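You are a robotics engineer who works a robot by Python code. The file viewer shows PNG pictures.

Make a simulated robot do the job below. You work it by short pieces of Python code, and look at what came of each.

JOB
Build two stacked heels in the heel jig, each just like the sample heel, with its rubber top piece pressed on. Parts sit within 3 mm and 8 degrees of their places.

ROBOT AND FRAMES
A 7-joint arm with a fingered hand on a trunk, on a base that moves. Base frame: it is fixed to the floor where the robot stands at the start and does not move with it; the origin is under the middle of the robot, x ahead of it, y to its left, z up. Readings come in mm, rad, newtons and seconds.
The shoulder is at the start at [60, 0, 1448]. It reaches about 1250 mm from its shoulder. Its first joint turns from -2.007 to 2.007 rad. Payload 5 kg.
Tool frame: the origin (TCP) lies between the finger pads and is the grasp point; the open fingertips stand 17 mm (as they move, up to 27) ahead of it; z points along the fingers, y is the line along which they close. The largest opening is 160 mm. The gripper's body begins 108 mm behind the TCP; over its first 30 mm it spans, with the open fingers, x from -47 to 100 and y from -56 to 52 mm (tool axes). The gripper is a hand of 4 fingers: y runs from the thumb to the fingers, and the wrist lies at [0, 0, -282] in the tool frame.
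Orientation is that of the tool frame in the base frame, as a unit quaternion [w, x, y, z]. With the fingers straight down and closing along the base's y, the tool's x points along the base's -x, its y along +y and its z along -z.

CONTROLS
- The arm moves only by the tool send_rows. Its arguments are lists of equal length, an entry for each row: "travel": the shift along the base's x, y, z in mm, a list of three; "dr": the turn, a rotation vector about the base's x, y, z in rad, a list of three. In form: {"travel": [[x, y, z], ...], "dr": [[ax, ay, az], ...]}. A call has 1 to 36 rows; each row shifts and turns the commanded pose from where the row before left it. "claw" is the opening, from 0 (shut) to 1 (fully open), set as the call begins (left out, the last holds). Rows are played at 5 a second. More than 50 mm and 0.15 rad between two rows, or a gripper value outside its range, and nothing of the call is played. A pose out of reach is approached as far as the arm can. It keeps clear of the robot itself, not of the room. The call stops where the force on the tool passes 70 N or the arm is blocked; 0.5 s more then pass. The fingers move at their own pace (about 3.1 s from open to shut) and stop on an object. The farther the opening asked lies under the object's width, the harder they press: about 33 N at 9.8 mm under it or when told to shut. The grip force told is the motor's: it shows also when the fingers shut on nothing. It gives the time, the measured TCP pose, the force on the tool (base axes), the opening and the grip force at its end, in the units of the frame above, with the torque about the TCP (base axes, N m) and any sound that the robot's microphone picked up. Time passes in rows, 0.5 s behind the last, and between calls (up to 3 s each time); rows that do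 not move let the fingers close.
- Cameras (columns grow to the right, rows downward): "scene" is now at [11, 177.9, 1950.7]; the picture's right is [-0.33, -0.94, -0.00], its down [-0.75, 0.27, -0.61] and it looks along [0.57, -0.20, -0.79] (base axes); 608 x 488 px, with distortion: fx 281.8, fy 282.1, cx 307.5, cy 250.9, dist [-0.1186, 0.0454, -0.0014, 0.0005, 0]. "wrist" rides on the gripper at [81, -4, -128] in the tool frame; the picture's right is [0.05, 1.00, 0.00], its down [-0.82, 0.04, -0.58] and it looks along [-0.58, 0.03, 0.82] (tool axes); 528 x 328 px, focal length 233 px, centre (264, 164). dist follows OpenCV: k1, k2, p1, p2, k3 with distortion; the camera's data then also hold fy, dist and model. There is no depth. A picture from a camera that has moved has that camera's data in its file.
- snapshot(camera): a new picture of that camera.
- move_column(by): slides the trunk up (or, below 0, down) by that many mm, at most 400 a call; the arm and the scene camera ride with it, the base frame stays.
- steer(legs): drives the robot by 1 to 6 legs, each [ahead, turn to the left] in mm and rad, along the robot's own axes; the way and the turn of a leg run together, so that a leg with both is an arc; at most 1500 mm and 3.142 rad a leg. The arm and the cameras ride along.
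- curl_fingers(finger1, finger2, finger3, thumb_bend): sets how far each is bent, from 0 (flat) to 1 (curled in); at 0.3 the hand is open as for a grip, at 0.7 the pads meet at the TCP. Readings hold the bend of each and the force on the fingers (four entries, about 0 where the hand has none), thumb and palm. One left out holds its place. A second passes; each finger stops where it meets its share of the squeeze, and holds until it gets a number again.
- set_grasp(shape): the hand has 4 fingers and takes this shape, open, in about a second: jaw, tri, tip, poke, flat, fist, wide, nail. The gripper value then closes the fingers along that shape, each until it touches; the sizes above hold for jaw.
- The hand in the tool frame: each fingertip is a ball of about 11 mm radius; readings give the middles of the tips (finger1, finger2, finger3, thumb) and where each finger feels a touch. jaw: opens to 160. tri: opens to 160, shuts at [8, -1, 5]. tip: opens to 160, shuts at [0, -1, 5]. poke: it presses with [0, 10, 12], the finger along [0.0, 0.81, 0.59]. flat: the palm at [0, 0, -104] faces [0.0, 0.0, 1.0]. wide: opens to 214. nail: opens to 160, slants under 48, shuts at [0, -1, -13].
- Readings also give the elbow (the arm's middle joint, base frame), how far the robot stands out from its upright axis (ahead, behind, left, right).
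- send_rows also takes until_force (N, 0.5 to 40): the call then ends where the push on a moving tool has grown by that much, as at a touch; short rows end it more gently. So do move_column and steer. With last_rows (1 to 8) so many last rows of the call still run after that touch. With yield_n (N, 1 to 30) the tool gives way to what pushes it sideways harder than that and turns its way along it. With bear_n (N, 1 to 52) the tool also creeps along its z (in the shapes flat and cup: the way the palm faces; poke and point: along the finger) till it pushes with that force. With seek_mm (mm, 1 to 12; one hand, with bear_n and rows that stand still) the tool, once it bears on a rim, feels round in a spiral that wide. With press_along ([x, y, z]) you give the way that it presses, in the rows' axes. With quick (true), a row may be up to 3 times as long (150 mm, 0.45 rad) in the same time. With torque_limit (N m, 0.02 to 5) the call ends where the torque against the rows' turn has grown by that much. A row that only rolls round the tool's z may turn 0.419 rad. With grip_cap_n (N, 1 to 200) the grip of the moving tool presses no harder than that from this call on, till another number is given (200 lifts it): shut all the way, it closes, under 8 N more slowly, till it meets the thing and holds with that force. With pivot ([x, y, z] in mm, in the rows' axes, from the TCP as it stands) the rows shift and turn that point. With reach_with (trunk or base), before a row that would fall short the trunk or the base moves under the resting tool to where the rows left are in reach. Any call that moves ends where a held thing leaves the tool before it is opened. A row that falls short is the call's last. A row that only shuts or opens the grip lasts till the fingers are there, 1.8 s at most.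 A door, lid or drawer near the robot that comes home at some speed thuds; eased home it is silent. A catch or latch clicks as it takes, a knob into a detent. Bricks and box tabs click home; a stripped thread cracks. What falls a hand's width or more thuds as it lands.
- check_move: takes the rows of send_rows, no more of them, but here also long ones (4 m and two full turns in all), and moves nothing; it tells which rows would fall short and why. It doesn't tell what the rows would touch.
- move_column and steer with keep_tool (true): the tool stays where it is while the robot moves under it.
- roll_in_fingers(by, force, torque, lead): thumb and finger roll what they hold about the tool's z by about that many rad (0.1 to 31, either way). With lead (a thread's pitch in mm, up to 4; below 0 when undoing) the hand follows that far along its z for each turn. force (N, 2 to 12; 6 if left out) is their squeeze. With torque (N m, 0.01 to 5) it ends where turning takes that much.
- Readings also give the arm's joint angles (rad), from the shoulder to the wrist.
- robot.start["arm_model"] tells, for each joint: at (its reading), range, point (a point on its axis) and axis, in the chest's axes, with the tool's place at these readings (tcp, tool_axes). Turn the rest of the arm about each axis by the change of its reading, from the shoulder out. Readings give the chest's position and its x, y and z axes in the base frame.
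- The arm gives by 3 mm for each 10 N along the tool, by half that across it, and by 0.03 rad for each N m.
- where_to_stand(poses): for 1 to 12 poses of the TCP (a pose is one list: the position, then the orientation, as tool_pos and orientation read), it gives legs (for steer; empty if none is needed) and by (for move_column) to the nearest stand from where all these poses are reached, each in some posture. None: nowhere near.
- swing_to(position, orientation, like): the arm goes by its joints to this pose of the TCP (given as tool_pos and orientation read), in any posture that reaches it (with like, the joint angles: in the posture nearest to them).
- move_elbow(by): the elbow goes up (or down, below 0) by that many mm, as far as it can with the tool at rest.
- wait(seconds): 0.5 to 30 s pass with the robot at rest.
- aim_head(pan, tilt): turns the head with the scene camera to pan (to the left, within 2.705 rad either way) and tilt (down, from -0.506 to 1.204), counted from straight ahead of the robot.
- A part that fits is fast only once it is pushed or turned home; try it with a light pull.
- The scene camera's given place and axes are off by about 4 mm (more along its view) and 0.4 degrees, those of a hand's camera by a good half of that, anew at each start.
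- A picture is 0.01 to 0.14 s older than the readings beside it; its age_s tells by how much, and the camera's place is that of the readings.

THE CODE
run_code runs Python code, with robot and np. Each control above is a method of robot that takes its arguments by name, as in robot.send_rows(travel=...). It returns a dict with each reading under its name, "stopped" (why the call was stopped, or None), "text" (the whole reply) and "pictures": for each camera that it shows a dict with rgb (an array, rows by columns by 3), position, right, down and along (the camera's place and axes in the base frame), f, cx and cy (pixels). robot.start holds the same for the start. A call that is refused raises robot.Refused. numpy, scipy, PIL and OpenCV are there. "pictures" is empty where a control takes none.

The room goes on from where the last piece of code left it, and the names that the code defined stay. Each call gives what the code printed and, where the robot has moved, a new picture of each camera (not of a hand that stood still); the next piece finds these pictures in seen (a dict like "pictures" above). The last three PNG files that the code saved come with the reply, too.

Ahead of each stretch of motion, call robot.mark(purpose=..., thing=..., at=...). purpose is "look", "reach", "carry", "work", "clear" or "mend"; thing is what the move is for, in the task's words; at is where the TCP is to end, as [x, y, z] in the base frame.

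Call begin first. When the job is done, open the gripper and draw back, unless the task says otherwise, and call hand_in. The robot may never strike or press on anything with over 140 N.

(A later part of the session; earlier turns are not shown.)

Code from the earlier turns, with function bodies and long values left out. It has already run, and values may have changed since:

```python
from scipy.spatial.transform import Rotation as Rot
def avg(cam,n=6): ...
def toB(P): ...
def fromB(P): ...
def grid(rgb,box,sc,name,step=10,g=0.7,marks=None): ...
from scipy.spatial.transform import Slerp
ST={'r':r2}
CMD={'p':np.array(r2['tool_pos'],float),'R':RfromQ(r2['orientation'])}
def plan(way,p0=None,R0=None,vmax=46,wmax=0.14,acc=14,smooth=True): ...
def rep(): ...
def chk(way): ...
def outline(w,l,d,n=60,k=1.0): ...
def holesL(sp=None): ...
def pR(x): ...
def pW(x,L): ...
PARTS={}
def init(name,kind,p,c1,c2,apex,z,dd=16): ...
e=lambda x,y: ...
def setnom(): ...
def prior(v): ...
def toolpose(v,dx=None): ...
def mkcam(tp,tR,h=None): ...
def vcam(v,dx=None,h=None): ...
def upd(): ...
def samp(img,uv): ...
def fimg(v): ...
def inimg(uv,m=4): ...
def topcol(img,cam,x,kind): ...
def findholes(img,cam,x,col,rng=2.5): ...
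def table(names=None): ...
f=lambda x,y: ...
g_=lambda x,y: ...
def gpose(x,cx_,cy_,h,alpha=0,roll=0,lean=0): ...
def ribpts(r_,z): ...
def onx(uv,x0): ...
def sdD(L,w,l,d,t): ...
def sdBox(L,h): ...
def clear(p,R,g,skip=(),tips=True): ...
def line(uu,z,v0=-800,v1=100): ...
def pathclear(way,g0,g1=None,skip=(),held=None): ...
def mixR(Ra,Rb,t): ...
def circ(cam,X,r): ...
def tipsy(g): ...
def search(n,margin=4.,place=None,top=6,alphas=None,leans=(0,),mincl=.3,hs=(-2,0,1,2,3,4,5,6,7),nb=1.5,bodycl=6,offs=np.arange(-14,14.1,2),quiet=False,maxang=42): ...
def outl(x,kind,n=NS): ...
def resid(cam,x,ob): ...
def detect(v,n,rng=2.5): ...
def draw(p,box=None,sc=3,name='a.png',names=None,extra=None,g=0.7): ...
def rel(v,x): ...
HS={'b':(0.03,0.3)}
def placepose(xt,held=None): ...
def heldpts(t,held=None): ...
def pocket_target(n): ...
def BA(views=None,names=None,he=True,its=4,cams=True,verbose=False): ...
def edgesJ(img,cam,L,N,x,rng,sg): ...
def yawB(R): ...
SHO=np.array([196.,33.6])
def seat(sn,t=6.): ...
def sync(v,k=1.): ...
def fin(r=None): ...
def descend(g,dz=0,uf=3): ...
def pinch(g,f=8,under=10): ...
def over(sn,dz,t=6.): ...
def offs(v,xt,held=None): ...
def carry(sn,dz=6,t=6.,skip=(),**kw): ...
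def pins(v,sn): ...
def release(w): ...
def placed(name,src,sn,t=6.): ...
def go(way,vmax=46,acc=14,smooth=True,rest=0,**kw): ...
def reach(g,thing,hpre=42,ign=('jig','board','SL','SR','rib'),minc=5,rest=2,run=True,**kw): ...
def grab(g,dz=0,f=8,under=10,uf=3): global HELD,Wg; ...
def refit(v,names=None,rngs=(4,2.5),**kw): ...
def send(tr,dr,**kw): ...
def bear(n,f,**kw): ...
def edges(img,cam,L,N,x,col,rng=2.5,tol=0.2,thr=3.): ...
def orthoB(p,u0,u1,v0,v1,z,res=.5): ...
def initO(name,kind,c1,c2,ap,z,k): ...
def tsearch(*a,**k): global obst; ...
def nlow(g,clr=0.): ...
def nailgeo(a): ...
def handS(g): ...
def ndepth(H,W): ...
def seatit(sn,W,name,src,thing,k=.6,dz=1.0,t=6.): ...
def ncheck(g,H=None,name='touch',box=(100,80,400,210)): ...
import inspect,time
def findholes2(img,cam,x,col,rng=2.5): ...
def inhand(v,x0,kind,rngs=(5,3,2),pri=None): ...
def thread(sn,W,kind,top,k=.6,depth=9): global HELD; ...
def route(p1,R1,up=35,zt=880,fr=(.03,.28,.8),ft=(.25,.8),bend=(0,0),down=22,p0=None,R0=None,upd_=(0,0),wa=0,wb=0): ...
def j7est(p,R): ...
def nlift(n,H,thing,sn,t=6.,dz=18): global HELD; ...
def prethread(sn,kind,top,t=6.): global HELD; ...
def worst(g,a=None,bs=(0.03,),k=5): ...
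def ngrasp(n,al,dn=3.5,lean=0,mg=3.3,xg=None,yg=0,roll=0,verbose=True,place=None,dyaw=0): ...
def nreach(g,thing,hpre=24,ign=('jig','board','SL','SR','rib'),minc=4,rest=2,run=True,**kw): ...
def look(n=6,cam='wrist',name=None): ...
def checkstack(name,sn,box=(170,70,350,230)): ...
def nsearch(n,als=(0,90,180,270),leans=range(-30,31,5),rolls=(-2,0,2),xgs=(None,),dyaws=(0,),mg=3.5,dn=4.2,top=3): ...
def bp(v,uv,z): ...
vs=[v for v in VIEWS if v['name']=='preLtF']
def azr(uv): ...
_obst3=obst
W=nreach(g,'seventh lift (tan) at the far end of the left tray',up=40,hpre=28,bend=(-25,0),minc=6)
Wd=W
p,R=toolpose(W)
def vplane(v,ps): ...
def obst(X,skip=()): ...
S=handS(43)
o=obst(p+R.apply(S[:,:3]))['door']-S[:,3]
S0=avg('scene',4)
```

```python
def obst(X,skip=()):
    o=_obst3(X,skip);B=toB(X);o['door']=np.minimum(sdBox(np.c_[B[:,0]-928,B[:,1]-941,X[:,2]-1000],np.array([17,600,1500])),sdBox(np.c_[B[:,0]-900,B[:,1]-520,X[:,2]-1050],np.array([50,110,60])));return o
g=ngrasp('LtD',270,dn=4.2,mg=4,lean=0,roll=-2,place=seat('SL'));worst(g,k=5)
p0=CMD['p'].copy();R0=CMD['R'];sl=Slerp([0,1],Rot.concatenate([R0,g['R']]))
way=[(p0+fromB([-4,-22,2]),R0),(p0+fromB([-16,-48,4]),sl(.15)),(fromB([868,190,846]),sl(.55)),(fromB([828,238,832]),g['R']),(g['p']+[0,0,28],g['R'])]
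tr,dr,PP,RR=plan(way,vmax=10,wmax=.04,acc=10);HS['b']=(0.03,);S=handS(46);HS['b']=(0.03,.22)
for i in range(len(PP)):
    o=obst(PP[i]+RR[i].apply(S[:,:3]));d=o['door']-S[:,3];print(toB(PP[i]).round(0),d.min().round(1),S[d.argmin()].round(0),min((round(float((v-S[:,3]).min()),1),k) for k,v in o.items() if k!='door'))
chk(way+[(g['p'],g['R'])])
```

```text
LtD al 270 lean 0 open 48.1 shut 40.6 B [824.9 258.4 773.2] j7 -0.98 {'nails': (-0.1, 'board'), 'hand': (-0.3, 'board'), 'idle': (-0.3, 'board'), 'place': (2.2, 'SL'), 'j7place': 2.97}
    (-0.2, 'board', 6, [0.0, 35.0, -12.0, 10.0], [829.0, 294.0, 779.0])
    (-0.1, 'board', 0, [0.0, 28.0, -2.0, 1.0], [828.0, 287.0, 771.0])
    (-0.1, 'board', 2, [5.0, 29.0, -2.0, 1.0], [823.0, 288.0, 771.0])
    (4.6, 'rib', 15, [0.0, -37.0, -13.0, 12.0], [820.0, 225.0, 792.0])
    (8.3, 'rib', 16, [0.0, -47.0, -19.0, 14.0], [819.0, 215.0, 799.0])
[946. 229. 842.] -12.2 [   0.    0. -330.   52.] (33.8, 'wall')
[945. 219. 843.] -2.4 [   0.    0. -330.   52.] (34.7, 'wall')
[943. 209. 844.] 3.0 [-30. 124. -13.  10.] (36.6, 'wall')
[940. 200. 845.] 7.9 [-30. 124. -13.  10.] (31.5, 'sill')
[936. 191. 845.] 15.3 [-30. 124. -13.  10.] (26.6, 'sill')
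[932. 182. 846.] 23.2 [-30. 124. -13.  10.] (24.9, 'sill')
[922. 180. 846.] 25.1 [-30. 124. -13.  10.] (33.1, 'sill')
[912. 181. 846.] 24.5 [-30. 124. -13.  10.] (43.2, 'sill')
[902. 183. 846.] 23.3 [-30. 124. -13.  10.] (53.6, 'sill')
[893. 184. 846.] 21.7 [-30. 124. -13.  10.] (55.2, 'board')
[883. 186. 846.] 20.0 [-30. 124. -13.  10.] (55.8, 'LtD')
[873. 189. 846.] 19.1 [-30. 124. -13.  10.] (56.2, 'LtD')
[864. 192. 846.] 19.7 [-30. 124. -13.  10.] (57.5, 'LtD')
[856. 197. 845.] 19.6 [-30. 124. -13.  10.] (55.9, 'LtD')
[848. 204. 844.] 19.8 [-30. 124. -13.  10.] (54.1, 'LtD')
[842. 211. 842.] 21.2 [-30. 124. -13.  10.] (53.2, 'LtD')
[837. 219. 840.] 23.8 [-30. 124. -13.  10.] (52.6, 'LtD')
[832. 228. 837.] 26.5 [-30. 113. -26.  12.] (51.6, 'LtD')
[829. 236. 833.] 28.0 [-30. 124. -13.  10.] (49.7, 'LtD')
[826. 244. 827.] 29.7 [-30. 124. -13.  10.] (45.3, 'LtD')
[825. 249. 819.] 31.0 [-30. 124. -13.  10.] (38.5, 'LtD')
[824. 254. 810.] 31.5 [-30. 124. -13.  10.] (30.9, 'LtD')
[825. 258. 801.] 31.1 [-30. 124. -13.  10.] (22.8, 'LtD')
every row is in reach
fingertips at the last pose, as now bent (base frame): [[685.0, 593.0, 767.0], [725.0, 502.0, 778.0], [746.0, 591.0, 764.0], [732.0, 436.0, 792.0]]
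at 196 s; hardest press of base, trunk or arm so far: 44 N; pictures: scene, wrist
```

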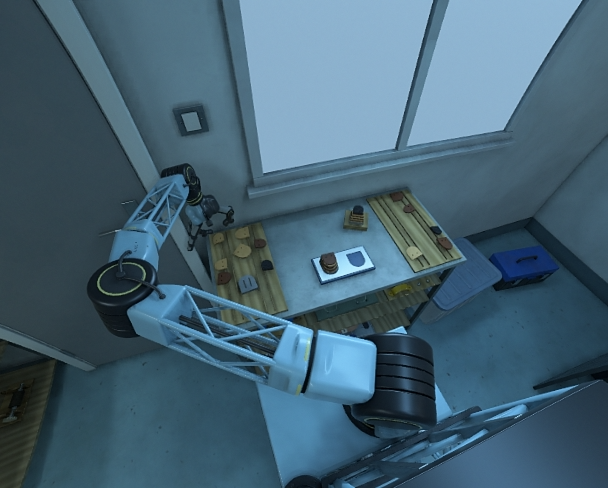

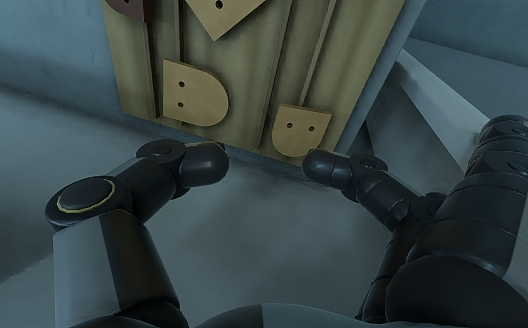

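```python
robot.mark(purpose="mend",thing='back off from the door frame, on to the other seventh lift (tan)',at=g['p'].tolist())
r=go(way,vmax=20,acc=7,claw=g['ao']/160,rest=2);fin();print([l for l in r['text'].split('\n') if 'lean' in l or 'reach' in l])
W=look(8,name='preLtD');old=PARTS['LtD']['x'].copy();refit(W,rngs=(4,2.5));table(['LtD','LtA','Lb2','LtC']);print('moved',(PARTS['LtD']['x']-old)[:3].round(1));sync(W,0);draw(W,None,2.4,'a.png',g=.6)
```

```text
B [826.3 263.  799.7] err [ 1.4  4.7 -1.5] [-0.01  -0.004 -0.032] F [0.4, -0.4, 0.5] gap 48.6 grip 0.0 j [-1.248, 1.452, -1.316, 1.655, 1.3, 1.246, -1.752] 
 tips [[30.3, 125.3, -14.8], [0.5, 34.7, -11.5], [-29.7, 121.2, -12.1], [0.4, -37.8, -14.2]] ff [0.0, 0.0, 0.0, 0.1, 0.0, 0.0] bend [0.02, 0.62, 0.03, 0.45] touch None t 199.1
['the forearm leant on something, up to 18 N']
{'LtA': (84, 2, 0.3), 'LtB': (84, 2, 0.59), 'Lb1': (33, 0, 0.86), 'LtD': (84, 2, 0.25), 'Lb2': (59, 2, 0.43)} HE [ 1.4439 -1.4904 -1.6485  0.0004  0.0023  0.0011 -0.1583]
LtD  [823.5 251.2 781.7] yaw -96.8 tilt rx,ry [  1.4 -11.4] wld [45.2 48.8 16. ] sd [0.37 0.13] [0.3 0.3]
LtA  [952.1 247.9 781.7] yaw 178.6 tilt rx,ry [15.8 -0.1] wld [45.3 48.8 16. ] sd [0.41 0.11] [0.2 0.2]
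Lb2  [763.7 265.8 779.1] yaw 77.2 tilt rx,ry [-2.3 11. ] wld [47.3 51.3 16. ] sd [0.36 0.11] [0.2 0.2]
LtC  [870.7 175.6 778.6] yaw 43.3 tilt rx,ry [-3.9  3.9] wld [57.9 64.2 16. ] sd [0.39 0.11] [0.4 0.2]
moved [-0.3 -0.3  0.4]
true-cmd [ 1.03  3.49 -1.25] [-0.0088 -0.0053 -0.0336]
at 199 s; hardest press of base, trunk or arm so far: 44 N; pictures: scene, wrist, a.png
```

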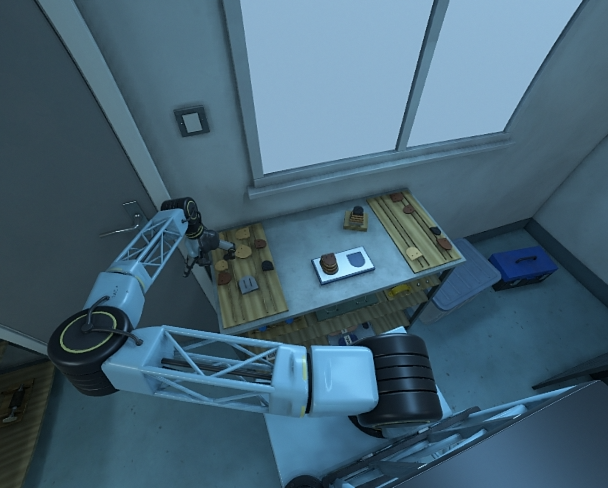

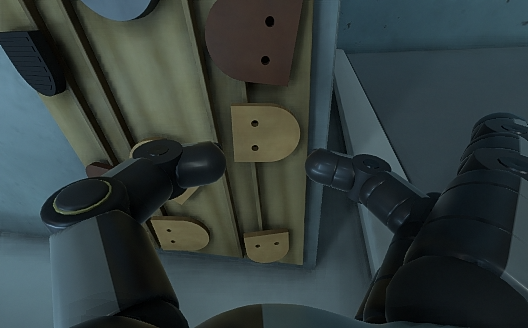

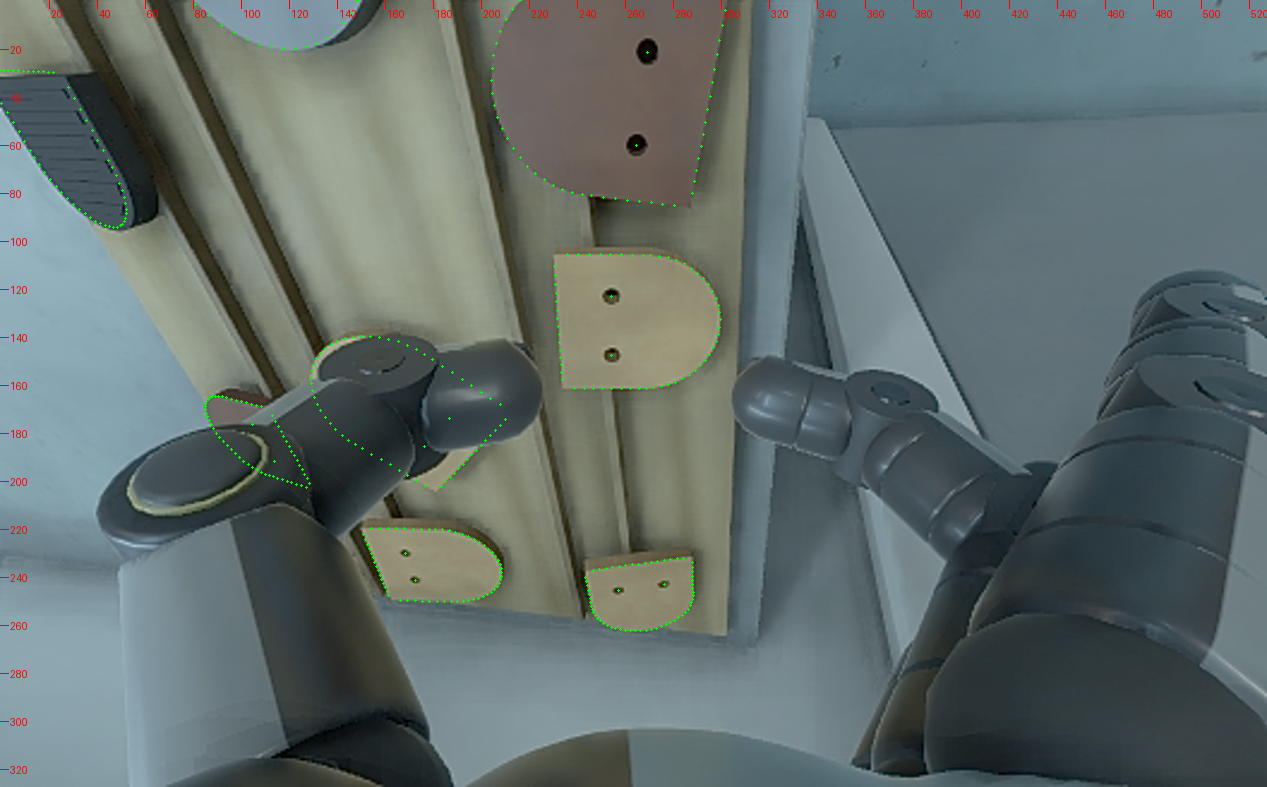

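```python
g=ngrasp('LtD',270,dn=4.2,mg=4,lean=0,roll=-1.5,place=seat('SL'))
sync(W,.9);r=go([(g['p'],g['R'])],vmax=5,acc=3,until_force=2.5);fin();print(r['stopped'])
W,H=ncheck(g)
```

```text
LtD al 270 lean 0 open 48.0 shut 40.5 B [824.5 258.1 773.6] j7 -0.97 {'nails': (0.0, 'board'), 'hand': (-0.2, 'board'), 'idle': (-0.2, 'board'), 'place': (1.9, 'SL'), 'j7place': 2.97}
true-cmd [ 1.03  3.49 -1.25] [-0.0088 -0.0053 -0.0336]
B [824.9 259.  774.1] err [0.4 0.9 0.5] [-0.001 -0.004 -0.009] F [-1.1, -0.8, -0.4] gap 48.6 grip 0.0 j [-1.243, 1.464, -1.288, 1.66, 1.314, 1.213, -1.785] 
 tips [[30.3, 125.3, -14.8], [0.5, 34.7, -11.5], [-29.7, 121.2, -12.1], [0.4, -37.8, -14.2]] ff [0.1, 0.1, 0.0, 0.0, 0.1, 0.0] bend [0.02, 0.62, 0.03, 0.45] touch None t 200.9
None
inhand p [-0.23 -7.78 -6.78] yaw,rx,ry [90.6 -0.2 -1.2] chg [-0.3  0.7 -0.2] [-0.2  0.2  0.1] n 73 2 rms 0.33 sd [0.2  0.05 0.32] [0.3 0.3 0.4] holes [[252.42, 170.44, 2.52], [252.88, 144.24, 2.51]]
finger nail depth 4.1 edge gap 3.8 at [-36.5   0.2] pad centre h 5.6
thumb nail depth 4.5 edge gap 5.8 at [21.8 -0.4] pad centre h 6.8
at 201 s; hardest press of base, trunk or arm so far: 44 N; pictures: scene, wrist, a.png
```

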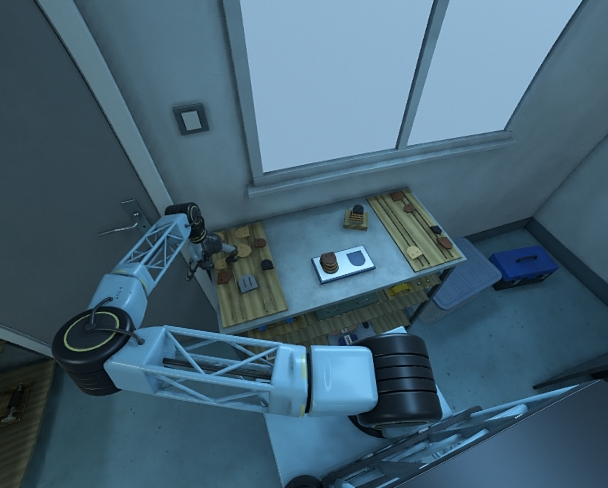

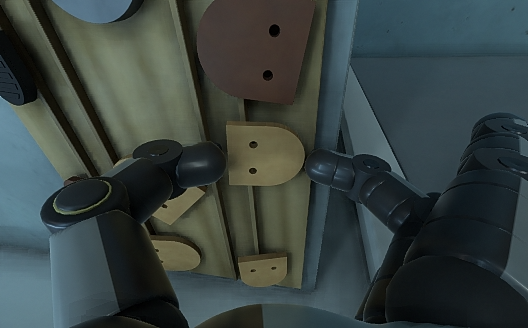

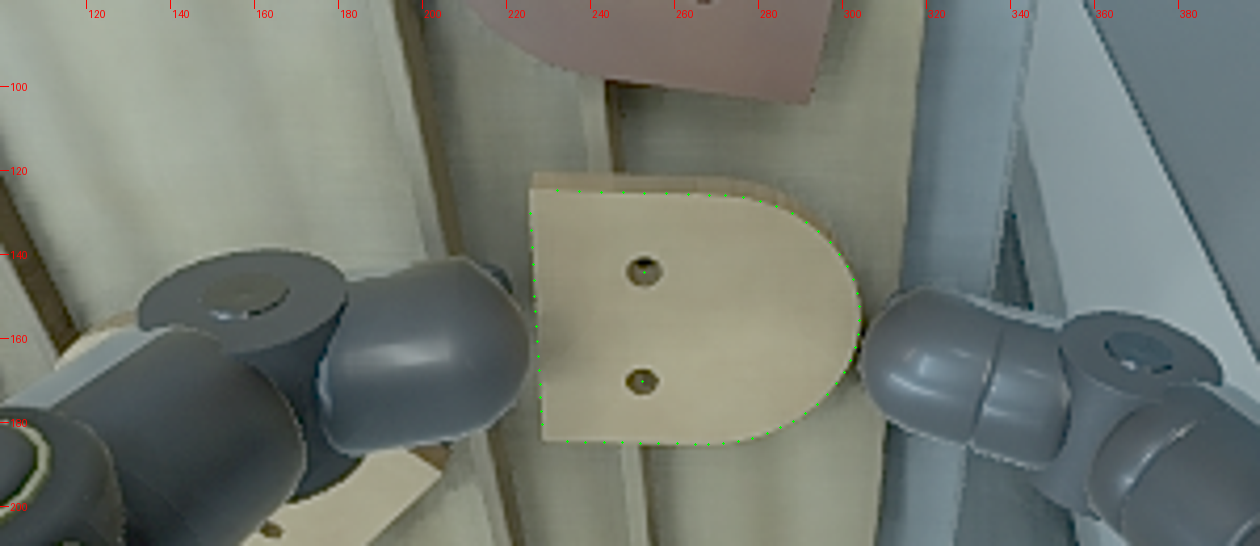

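```python
r=bear(5,3,claw=g['ask']/160,grip_cap_n=7)
W,H=ncheck(g,H,name='grip')
```

```text
B [825.1 259.3 774.2] err [0.6 1.2 0. ] [-0.001 -0.004 -0.009] F [0.4, -1.4, 3.4] gap 40.0 grip 4.8 j [-1.243, 1.464, -1.288, 1.658, 1.312, 1.213, -1.784] 
 tips [[30.0, 105.5, -2.2], [0.6, 30.0, -12.0], [-29.8, 107.3, -1.8], [0.6, -33.1, -14.0]] ff [0.0, 3.9, 0.1, 0.0, 5.5, 0.1] bend [0.17, 0.65, 0.16, 0.5] touch [None, [1.7, 23.6, -4.2], None, [2.3, -24.3, -5.2]] t 203.0
 stopped None
inhand p [ 0.04 -7.77 -6.64] yaw,rx,ry [90.6 -0.4 -1.4] chg [0.3 0.  0.1] [-0.2 -0.3  0.1] n 61 2 rms 0.3 sd [0.26 0.06 0.42] [0.3 0.4 0.4] holes [[252.59, 169.89, 2.53], [252.87, 143.94, 2.52]]
finger nail depth 3.3 edge gap -1.2 at [-31.6   0.4] pad centre h 6.3
thumb nail depth 4.2 edge gap 0.9 at [16.9 -0.1] pad centre h 6.7
at 203 s; hardest press of base, trunk or arm so far: 44 N; pictures: scene, wrist, a.png
```

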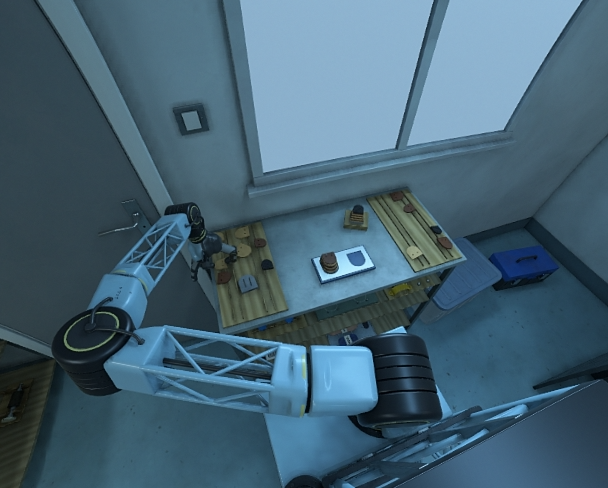

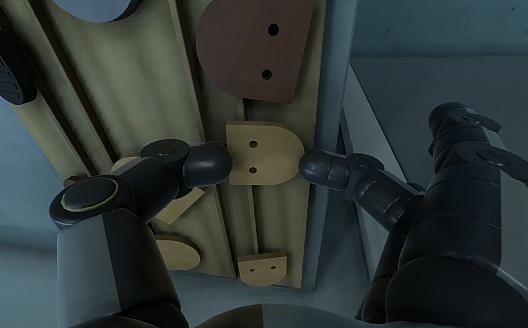

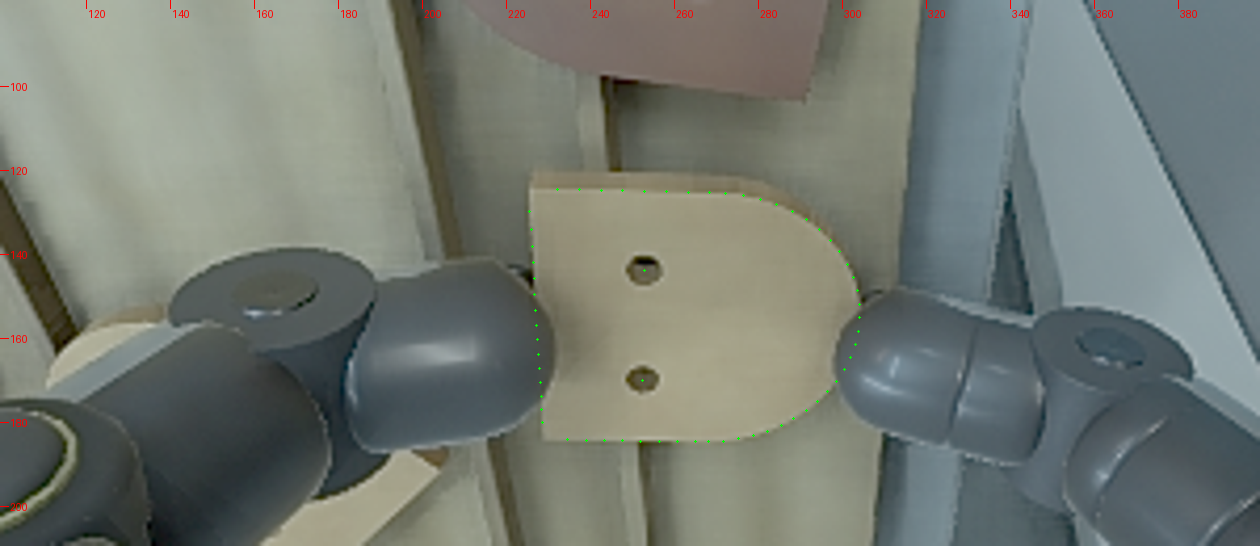

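```python
W=nlift('LtD',H,"seventh lift (tan) to the left heel",'SL')
way,pc=carry('SL',dz=7,up=45,upd_=(-15,-25),fr=(.01,.25,.8),ft=(.35,.8),bend=(-25,0));chk(way)
def pathall(way,held=None,keys=('door','wall','sill','sample','Lp')):
    tr,dr,PP,RR=plan(way,vmax=12,wmax=.04,acc=12);S=handS(ST['r']['finger_gap']+5);res={}
    for i in range(len(PP)):
        o=obst(PP[i]+RR[i].apply(S[:,:3]))
        for k in keys:
            if k in o:res[k]=min(res.get(k,(1e9,)),(round(float((o[k]-S[:,3]).min()),1),round(i/len(PP),2)))
    print(res)
pathall(way);print(len(plan(way,vmax=40,acc=12,wmax=.145)[0]))
```

```text
B [824.2 259.4 791.5] err [-0.3  1.3 -0.7] [-0.001 -0.004 -0.007] F [-0.5, -0.2, -0.1] gap 39.0 grip 6.7 j [-1.246, 1.44, -1.297, 1.665, 1.29, 1.222, -1.782] 
 tips [[30.0, 94.6, 4.3], [0.8, 31.1, -10.9], [-30.3, 95.9, 4.2], [0.7, -31.7, -15.2]] ff [0.0, 5.4, 0.1, 0.1, 5.4, 0.0] bend [0.26, 0.64, 0.26, 0.5] touch [None, [2.3, 24.9, -2.5], None, [4.1, -24.6, -2.1]] t 204.3
inhand p [ 0.08 -7.34 -5.58] yaw,rx,ry [90.6 -1.7 -1.1] chg [0.  0.4 1.1] [-1.3  0.3 -0. ] n 60 2 rms 0.71 sd [0.28 0.06 0.45] [0.3 0.4 0.5] holes [[253.21, 168.69, 2.54], [253.65, 143.17, 2.5]]
finger nail depth 3.4 edge gap -0.6 at [-32.2   0.5] pad centre h 6.1
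thumb nail depth 1.8 edge gap -0.1 at [15.9 -0. ] pad centre h 9.1
roll -0.97 (j5+j7 now -0.49) -> 2.97 turn -267 res [11.  1.  0.]
[('SL', (11.8, 1.0)), ('rib', (16.5, 0.0)), ('board', (17.1, 0.0)), ('Lb2', (18.7, 0.0))] 37
every row is in reach
fingertips at the last pose, as now bent (base frame): [[608.0, 9.0, 841.0], [665.0, 51.0, 857.0], [595.0, 67.0, 843.0], [727.0, 63.0, 857.0]]
{'door': (31.6, 0.0), 'wall': (131.4, 0.22), 'sill': (92.1, 0.28), 'sample': (164.0, 0.99), 'Lp': (65.8, 0.17)}
37
at 204 s; hardest press of base, trunk or arm so far: 44 N; pictures: scene, wrist, a.png
```

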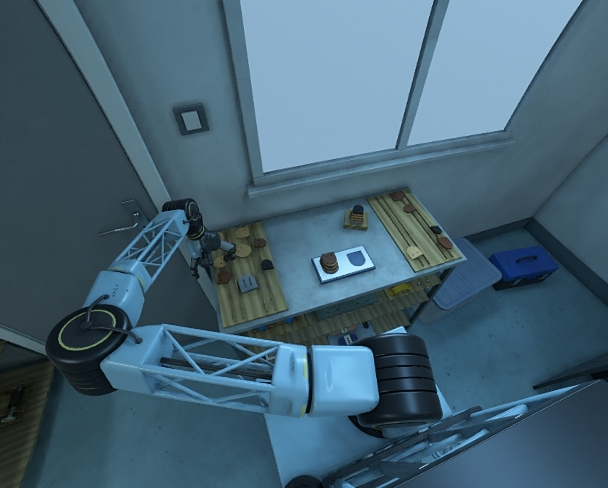

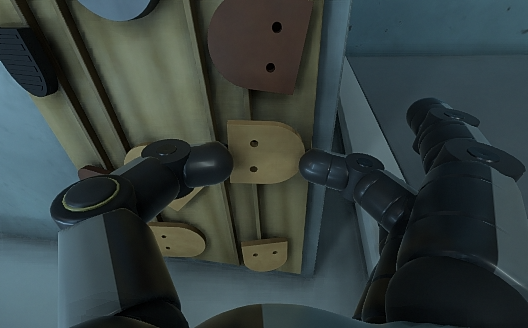

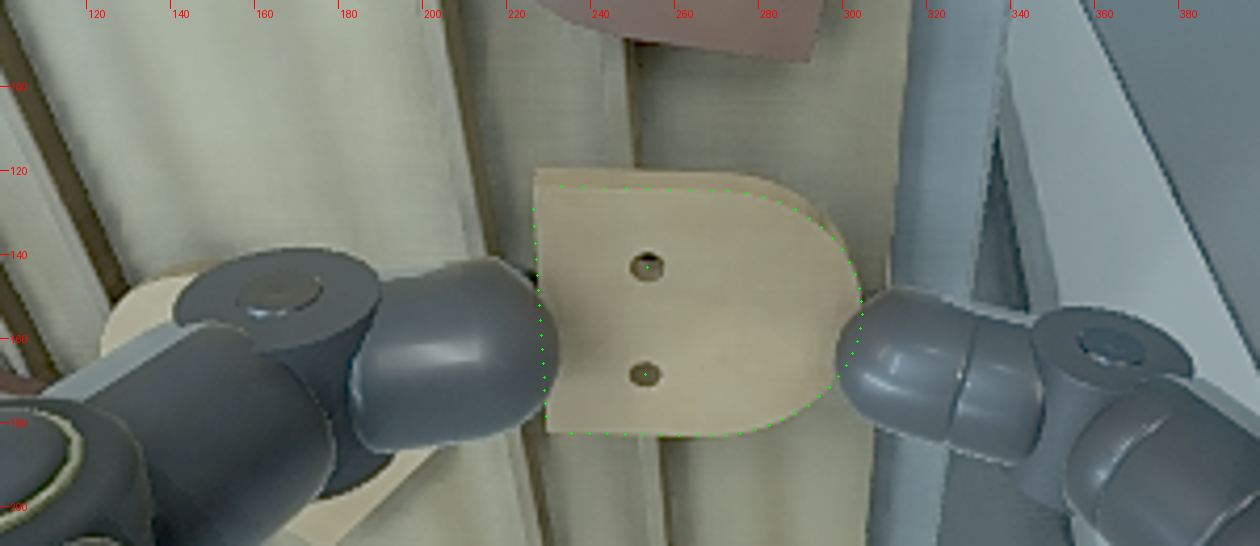

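```python
def go(way,vmax=46,acc=14,smooth=True,rest=0,wmax=.145,**kw):
    tr,dr,_,_=plan(way,vmax=vmax,acc=acc,wmax=wmax,smooth=smooth)
    if len(tr)<=36:rest=min(rest,36-len(tr))
    if rest:tr=np.vstack([tr,np.zeros((rest,3))]);dr=np.vstack([dr,np.zeros((rest,3))])
    r=send(tr,dr,**kw);rep()
    for l in r['text'].split('\n'):
        if 'leant' in l or 'out of reach' in l:print('!!',l)
    return r
way,pc=carry('SL',dz=7,up=45,upd_=(-15,-25),fr=(.025,.27,.82),ft=(.35,.8),bend=(-25,0));pathall(way)
n=len(plan(way,vmax=42,acc=14,wmax=.149)[0]);print(n,np.linalg.norm(plan(way,vmax=42,acc=14,wmax=.149)[1],axis=1).max())
if n<=36:
    r=go(way,vmax=42,acc=14,wmax=.149,rest=2);fin()
    W=prethread('SL','tan',['L6'])
```

```text
roll -0.97 (j5+j7 now -0.49) -> 2.97 turn -267 res [11.  1.  0.]
[('SL', (11.8, 1.0)), ('rib', (16.5, 0.0)), ('board', (17.1, 0.0)), ('Lb2', (18.7, 0.0))] 37
{'door': (30.5, 0.06), 'wall': (127.8, 0.2), 'sill': (90.5, 0.28), 'sample': (164.0, 0.99), 'Lp': (64.0, 0.18)}
35 0.14550438432903529
B [ 687.1 -125.   844.1] err [ 0.5  1.1 -1.2] [-0.001 -0.006 -0.001] F [0.6, 0.4, -0.2] gap 39.2 grip 6.8 j [-0.813, 1.529, -1.487, 2.215, 1.578, 1.51, 1.792] 
 tips [[30.0, 94.6, 4.3], [0.8, 31.1, -10.9], [-29.9, 94.1, 3.9], [0.7, -31.7, -15.2]] ff [0.0, 5.3, 0.1, 0.1, 5.3, 0.1] bend [0.27, 0.64, 0.27, 0.5] touch [None, [2.7, 24.9, -2.2], None, [5.6, -23.7, -2.1]] t 211.8
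inhand p [-0.01 -7.37 -5.29] yaw,rx,ry [90.5 -2.2 -1.2] chg [-0.1 -0.   0.3] [-0.5 -0.  -0.1] n 56 2 rms 0.64 sd [0.29 0.07 0.47] [0.4 0.4 0.5] holes [[253.2, 168.68, 2.49], [253.68, 143.17, 2.52]]
{'J': (31, 0, 0.19)} HE [ 1.4436 -1.489  -1.6485  0.0004  0.0023  0.0011 -0.159 ]
part vs target [-0.07  1.34  5.42] rot(part axes) [-0.62 -0.31 -0.2 ]
true-cmd [-0.07  1.23 -1.33] [-0.0014 -0.0052 -0.0018]
at 212 s; hardest press of base, trunk or arm so far: 44 N; pictures: scene, wrist, a.png
```

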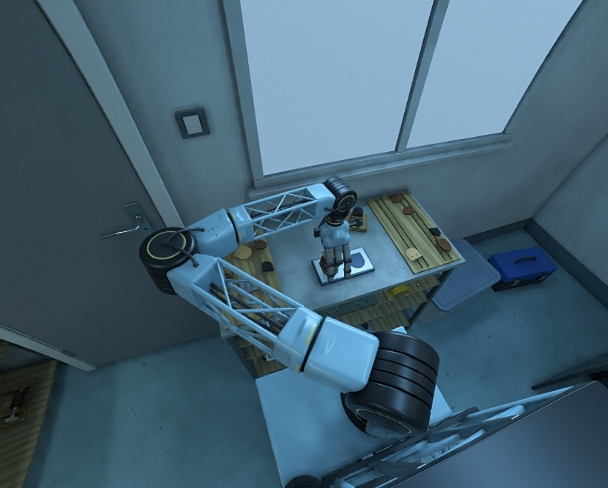

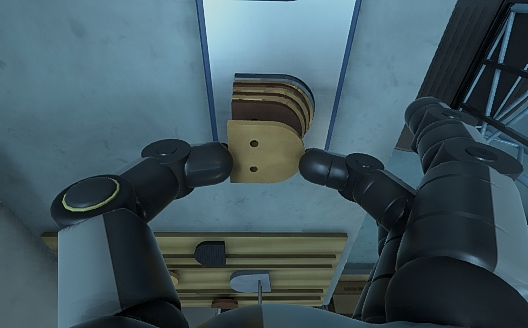

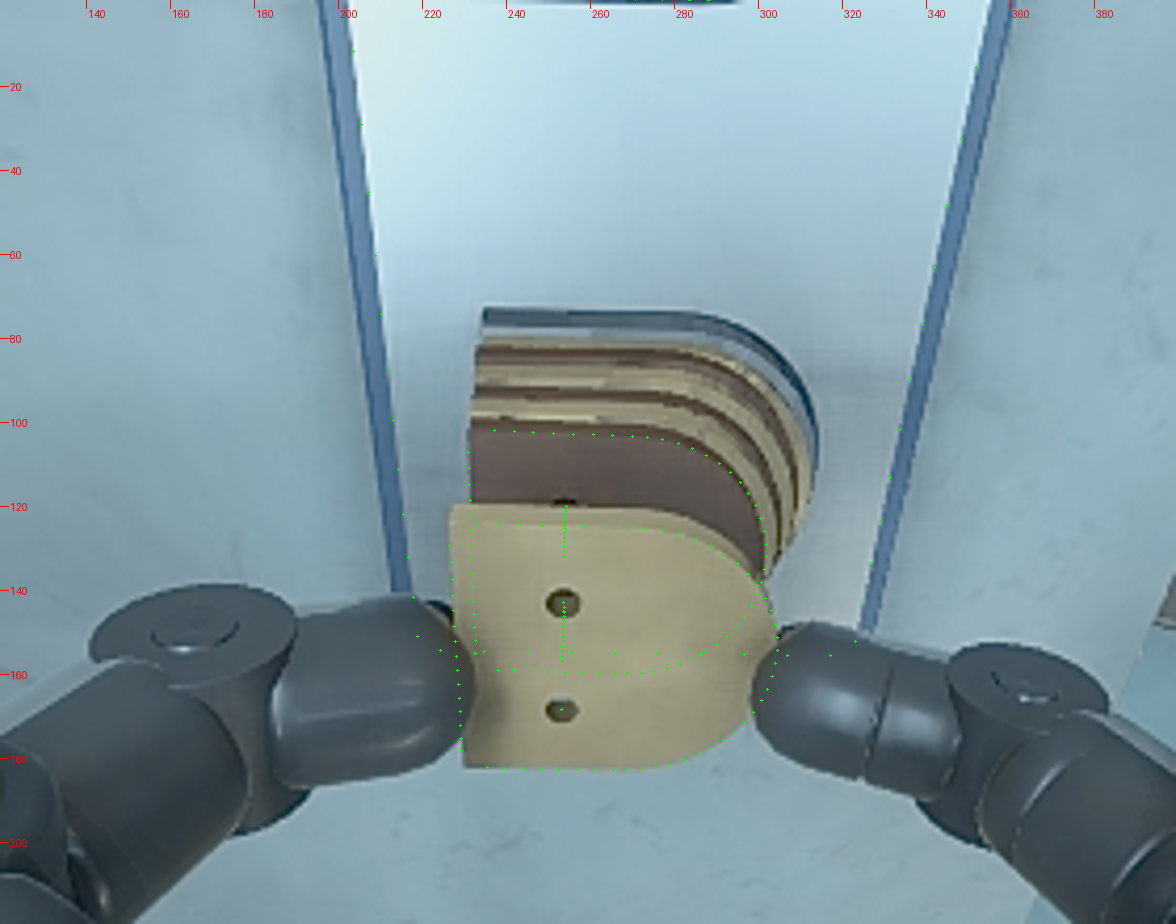

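```python
robot.mark(purpose="carry",thing="seventh lift (tan) onto the pins of the left heel",at=placepose(seat('SL'))[0].tolist())
W=thread('SL',W,'tan',['L6'],k=.55,depth=7)
```

```text
true-cmd [-0.07  1.23 -1.33] [-0.0014 -0.0052 -0.0018]
B [ 686.9 -125.3  831.5] err [ 0.3  0.9 -0.1] [-0.    -0.001 -0.003] F [0.9, 0.4, -0.7] gap 39.2 grip 7.2 j [-0.803, 1.531, -1.461, 2.208, 1.592, 1.501, 1.789] 
 tips [[30.0, 94.6, 4.3], [0.8, 31.1, -10.9], [-29.9, 94.1, 3.9], [0.7, -31.7, -15.2]] ff [0.0, 5.3, 0.1, 0.0, 5.5, 0.0] bend [0.27, 0.64, 0.27, 0.5] touch [None, [2.8, 25.3, -2.3], None, [5.5, -23.7, -1.7]] t 213.4
stopped None
inhand p [ 0.08 -7.38 -5.4 ] yaw,rx,ry [90.5 -2.3 -1.1] chg [ 0.1 -0.  -0.1] [-0.1  0.   0. ] n 58 2 rms 0.76 sd [0.32 0.07 0.51] [0.4 0.4 0.5] holes [[253.13, 168.65, 2.54], [253.6, 143.18, 2.53]]
{'J': (29, 0, 0.19)} HE [ 1.4422 -1.4862 -1.6485  0.0004  0.0023  0.0011 -0.1579]
part vs target [-0.61  0.18 -7.03] rot(part axes) [-0.03  0.08 -0.12]
true-cmd [-0.62  0.19 -0.02] [-0.0008  0.0013 -0.002 ]
at 213 s; hardest press of base, trunk or arm so far: 44 N; pictures: scene, wrist, a.png
```

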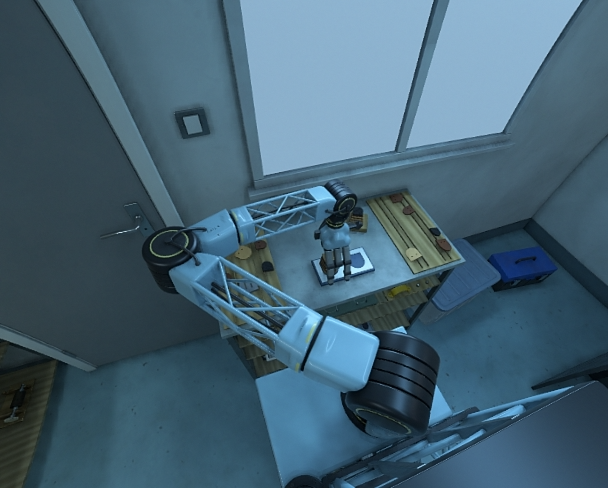

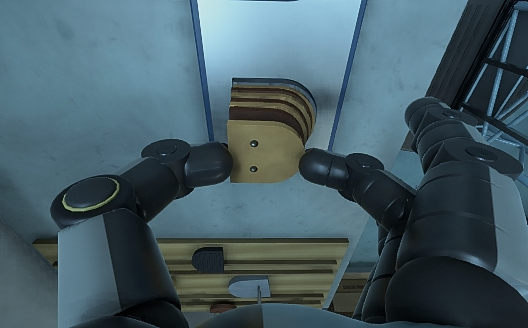

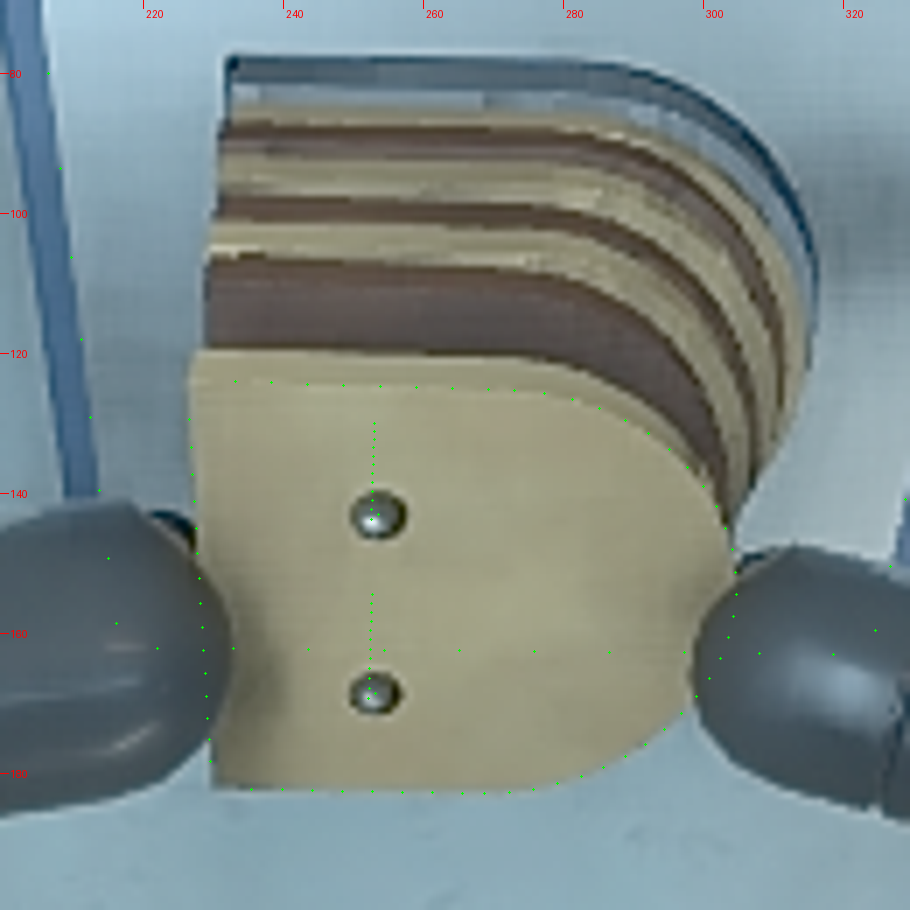

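```python
W=seatit('SL',W,'L7','LtD','seventh lift on the left heel',k=.6)
table(['Lb1','Rb5']);nsearch('Lb1',top=1);nsearch('Rb5',top=1)
```

```text
true-cmd [-0.62  0.19 -0.02] [-0.0008  0.0013 -0.002 ]
B [ 686.1 -126.1  822.9] err [-0.5  0.1  0.3] [-0.    -0.001 -0.003] F [0.5, 0.1, 0.1] gap 39.2 grip 7.3 j [-0.803, 1.548, -1.449, 2.206, 1.613, 1.501, 1.787] 
 tips [[30.0, 94.6, 4.3], [0.8, 31.1, -10.9], [-29.9, 94.1, 3.9], [0.7, -31.7, -15.2]] ff [0.0, 5.6, 0.0, 0.1, 5.4, 0.0] bend [0.27, 0.64, 0.27, 0.5] touch [None, [2.8, 25.3, -1.7], None, [5.2, -24.1, -2.5]] t 214.4
above seat [-0.5  0.1  1.3]
B [ 686.5 -125.9  823. ] err [-0.1  0.2  0.2] [-0.    -0.001 -0.003] F [0.0, 0.4, -0.3] gap 47.6 grip 0.1 j [-0.803, 1.546, -1.449, 2.206, 1.611, 1.499, 1.789] 
 tips [[30.7, 122.8, -13.7], [0.6, 34.4, -11.0], [-30.3, 119.4, -9.7], [-0.5, -35.9, -13.9]] ff [0.1, 0.0, 0.1, 0.1, 0.1, 0.1] bend [0.01, 0.62, 0.05, 0.46] touch None t 216.1
{'J': (27, 0, 0.17)} HE [ 1.4416 -1.4849 -1.6485  0.0004  0.0023  0.0011 -0.1577]
true-cmd [-0.14  0.54 -0.14] [-0.0004  0.0011 -0.0023]
seat holes at [[253.0, 167.0], [253.4, 141.4]]
Lb1  [877.1  96.5 781.6] yaw 87.3 tilt rx,ry [ -0.  -11.6] wld [43.  46.2 16. ] sd [0.45 0.15] [0.3 0.3]
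Rb5  [ 847.  -587.4  784. ] yaw -86.5 tilt rx,ry [ -1.3 -15.7] wld [43.1 46.2 16.1] sd [0.22 0.06] [0.1 0.1]
Lb1 (-3.75, 0, 25, -2, None, 0, {'nails': (1.2, 'board'), 'hand': (-3.2, 'board'), 'idle': (-15.1, 'board')}, (-2.7, 'LtB'), -0.05, 37)
Lb1 (1.7, 90, 0, 0, None, 0, {'nails': (0.7, 'board'), 'hand': (1.7, 'board'), 'idle': (1.7, 'board')}, (2.0, 'LtC'), -1.44, 11)
Lb1 (-3.12, 180, 25, -2, None, 0, {'nails': (3.6, 'board'), 'hand': (-1.2, 'rib'), 'idle': (-14.1, 'board')}, (-2.1, 'Lr'), -2.86, 14)
Lb1 (-8.7, 270, 5, -2, None, 0, {'nails': (1.2, 'board'), 'hand': (-8.7, 'board'), 'idle': (-21.3, 'board')}, (-1.6, 'sill'), 1.73, 11)
Rb5 (1.17, 0, 0, 0, None, 0, {'nails': (1.1, 'rib'), 'hand': (0.6, 'rib'), 'idle': (-14.3, 'board')}, (4.9, 'Rb6'), 2.43, 16)
Rb5 (-0.92, 90, 0, 2, None, 0, {'nails': (0.9, 'board'), 'hand': (-1.6, 'board'), 'idle': (-0.8, 'board')}, (-0.6, 'sill'), 0.86, 14)
Rb5 (-7.05, 180, 5, -2, None, 0, {'nails': (0.6, 'rib'), 'hand': (0.0, 'rib'), 'idle': (-12.9, 'board')}, (-6.3, 'Rb6'), -0.74, 11)
Rb5 (-22.6, 270, 0, -2, None, 0, {'nails': (0.7, 'board'), 'hand': (-22.3, 'board'), 'idle': (-33.2, 'board')}, (54.5, 'sill'), -2.28, 14)
at 216 s; hardest press of base, trunk or arm so far: 44 N; pictures: scene, wrist, a.png
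```

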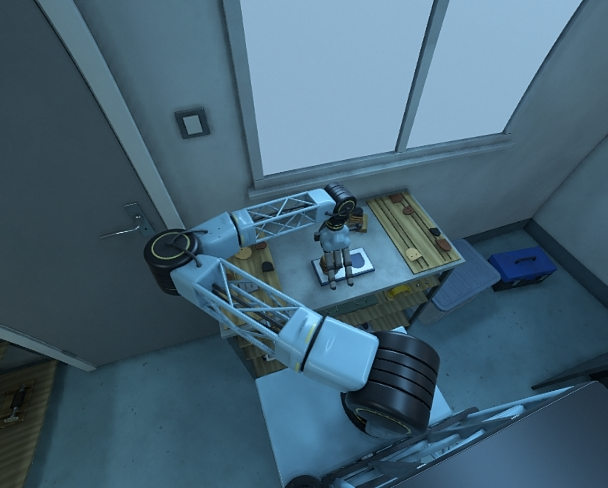

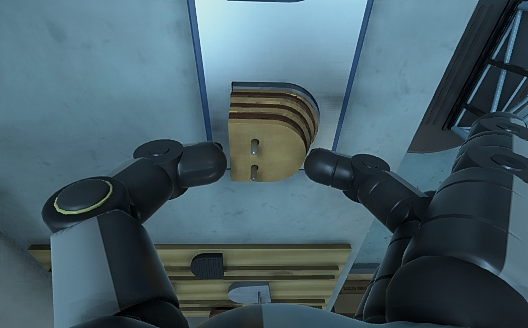

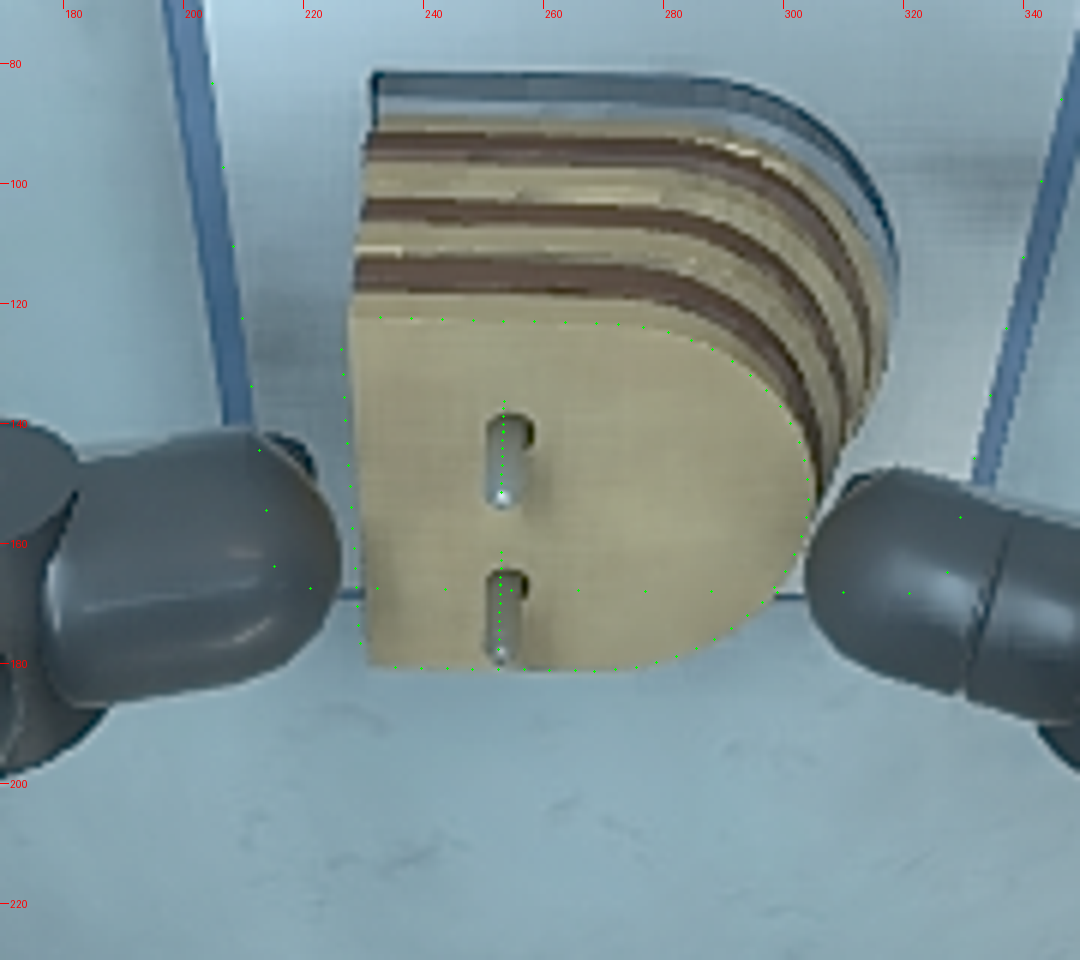

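```python
def without(off,f):
    old={n:PARTS[n]['on'] for n in off}
    for n in off:PARTS[n]['on']=False
    try:f()
    finally:
        for n in off:PARTS[n]['on']=old[n]
t0=time.time()
for off in(['Lp'],['Lp','Lb1','Lr']):
    print('without',off);without(off,lambda:nsearch('LtC',top=1,leans=range(-20,21,5)))
for off in(['Lp','LtC'],['Lp','LtC','Lb1']):
    print('without',off);without(off,lambda:nsearch('LtB',top=2,als=(90,270),leans=range(-35,36,5),rolls=(-8,-4,-2,0,2,4,8)))
for off in(['Rb3'],['Rb3','Rb5']):
    print('without',off);without(off,lambda:nsearch('Rb6',top=2,als=(90,270),leans=range(-40,41,5),rolls=(-8,-4,-2,0,2,4,8)))
print(time.time()-t0)
```

```text
without ['Lp']
LtC (-3.87, 0, 20, -2, None, 0, {'nails': (-4.1, 'board'), 'hand': (-2.3, 'board'), 'idle': (-7.6, 'board')}, (-2.9, 'LtB'), 1.03, 17)
LtC (-5.69, 90, 10, 2, None, 0, {'nails': (-2.4, 'board'), 'hand': (-4.7, 'LtA'), 'idle': (-19.1, 'board')}, (-4.7, 'LtA'), -0.49, 8)
LtC (-6.78, 180, -20, -2, None, 0, {'nails': (-1.6, 'board'), 'hand': (-5.8, 'board'), 'idle': (-21.3, 'board')}, (-5.6, 'Lb2'), -2.11, 16)
LtC (-3.74, 270, -20, -2, None, 0, {'nails': (-4.1, 'board'), 'hand': (-1.5, 'board'), 'idle': (-3.5, 'board')}, (-2.1, 'Lr'), 2.62, 17)
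without ['Lp', 'Lb1', 'Lr']
LtC (-3.87, 0, 20, -2, None, 0, {'nails': (-4.1, 'board'), 'hand': (-2.3, 'board'), 'idle': (-7.6, 'board')}, (-2.9, 'LtB'), 1.03, 17)
LtC (-5.69, 90, 10, 2, None, 0, {'nails': (-2.4, 'board'), 'hand': (-4.7, 'LtA'), 'idle': (-19.1, 'board')}, (-4.7, 'LtA'), -0.49, 8)
LtC (-6.78, 180, -20, -2, None, 0, {'nails': (-1.6, 'board'), 'hand': (-5.8, 'board'), 'idle': (-21.3, 'board')}, (-5.6, 'Lb2'), -2.11, 16)
LtC (-0.63, 270, -5, 0, None, 0, {'nails': (-1.4, 'board'), 'hand': (-1.5, 'rib'), 'idle': (-2.4, 'rib')}, (19.7, 'LtA'), 2.67, 5)
without ['Lp', 'LtC']
LtB (-1.85, 90, 15, 8, None, 0, {'nails': (-0.6, 'board'), 'hand': (-1.3, 'rib'), 'idle': (-5.7, 'board')}, (1.3, 'wall'), 1.93, 16)
LtB (-2.08, 90, 20, 8, None, 0, {'nails': (-1.0, 'board'), 'hand': (-1.4, 'rib'), 'idle': (-8.1, 'board')}, (2.0, 'LtA'), 1.94, 21)
LtB (-8.4, 270, -10, -4, None, 0, {'nails': (-2.2, 'board'), 'hand': (-8.0, 'board'), 'idle': (-22.6, 'board')}, (-6.6, 'LtA'), -1.21, 12)
LtB (-8.81, 270, 0, -8, None, 0, {'nails': (0.8, 'board'), 'hand': (-5.8, 'sill'), 'idle': (-10.5, 'board')}, (-7.3, 'LtA'), -1.24, 1)
without ['Lp', 'LtC', 'Lb1']
LtB (-1.85, 90, 15, 8, None, 0, {'nails': (-0.6, 'board'), 'hand': (-1.3, 'rib'), 'idle': (-5.7, 'board')}, (1.3, 'wall'), 1.93, 16)
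LtB (-2.08, 90, 20, 8, None, 0, {'nails': (-1.0, 'board'), 'hand': (-1.4, 'rib'), 'idle': (-8.1, 'board')}, (2.0, 'LtA'), 1.94, 21)
LtB (-8.4, 270, -10, -4, None, 0, {'nails': (-2.2, 'board'), 'hand': (-8.0, 'board'), 'idle': (-22.6, 'board')}, (-6.6, 'LtA'), -1.21, 12)
LtB (-8.81, 270, 0, -8, None, 0, {'nails': (0.8, 'board'), 'hand': (-5.8, 'sill'), 'idle': (-10.5, 'board')}, (-7.3, 'LtA'), -1.24, 1)
without ['Rb3']
Rb6 (-5.89, 90, -15, -8, None, 0, {'nails': (0.3, 'board'), 'hand': (-4.9, 'board'), 'idle': (-20.4, 'board')}, (-0.4, 'sill'), -2.11, 17)
Rb6 (-8.82, 90, -20, -8, None, 0, {'nails': (-0.1, 'board'), 'hand': (-7.7, 'board'), 'idle': (-22.7, 'board')}, (10.2, 'sill'), -2.13, 22)
Rb6 (-3.72, 270, 35, 4, None, 0, {'nails': (-3.5, 'board'), 'hand': (-3.1, 'rib'), 'idle': (-6.8, 'board')}, (-0.3, 'sill'), 0.93, 37)
Rb6 (-4.43, 270, 40, 4, None, 0, {'nails': (-3.8, 'board'), 'hand': (-4.1, 'rib'), 'idle': (-8.5, 'board')}, (13.0, 'sill'), 0.9, 42)
without ['Rb3', 'Rb5']
Rb6 (-5.89, 90, -15, -8, None, 0, {'nails': (0.3, 'board'), 'hand': (-4.9, 'board'), 'idle': (-20.4, 'board')}, (-0.4, 'sill'), -2.11, 17)
Rb6 (-8.82, 90, -20, -8, None, 0, {'nails': (-0.1, 'board'), 'hand': (-7.7, 'board'), 'idle': (-22.7, 'board')}, (10.2, 'sill'), -2.13, 22)
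Rb6 (-3.72, 270, 35, 4, None, 0, {'nails': (-3.5, 'board'), 'hand': (-3.1, 'rib'), 'idle': (-6.8, 'board')}, (-0.3, 'sill'), 0.93, 37)
Rb6 (-4.43, 270, 40, 4, None, 0, {'nails': (-3.8, 'board'), 'hand': (-4.1, 'rib'), 'idle': (-8.5, 'board')}, (13.0, 'sill'), 0.9, 42)
43.53901720046997
at 216 s; hardest press of base, trunk or arm so far: 44 N; pictures: none, as the robot has not moved
```

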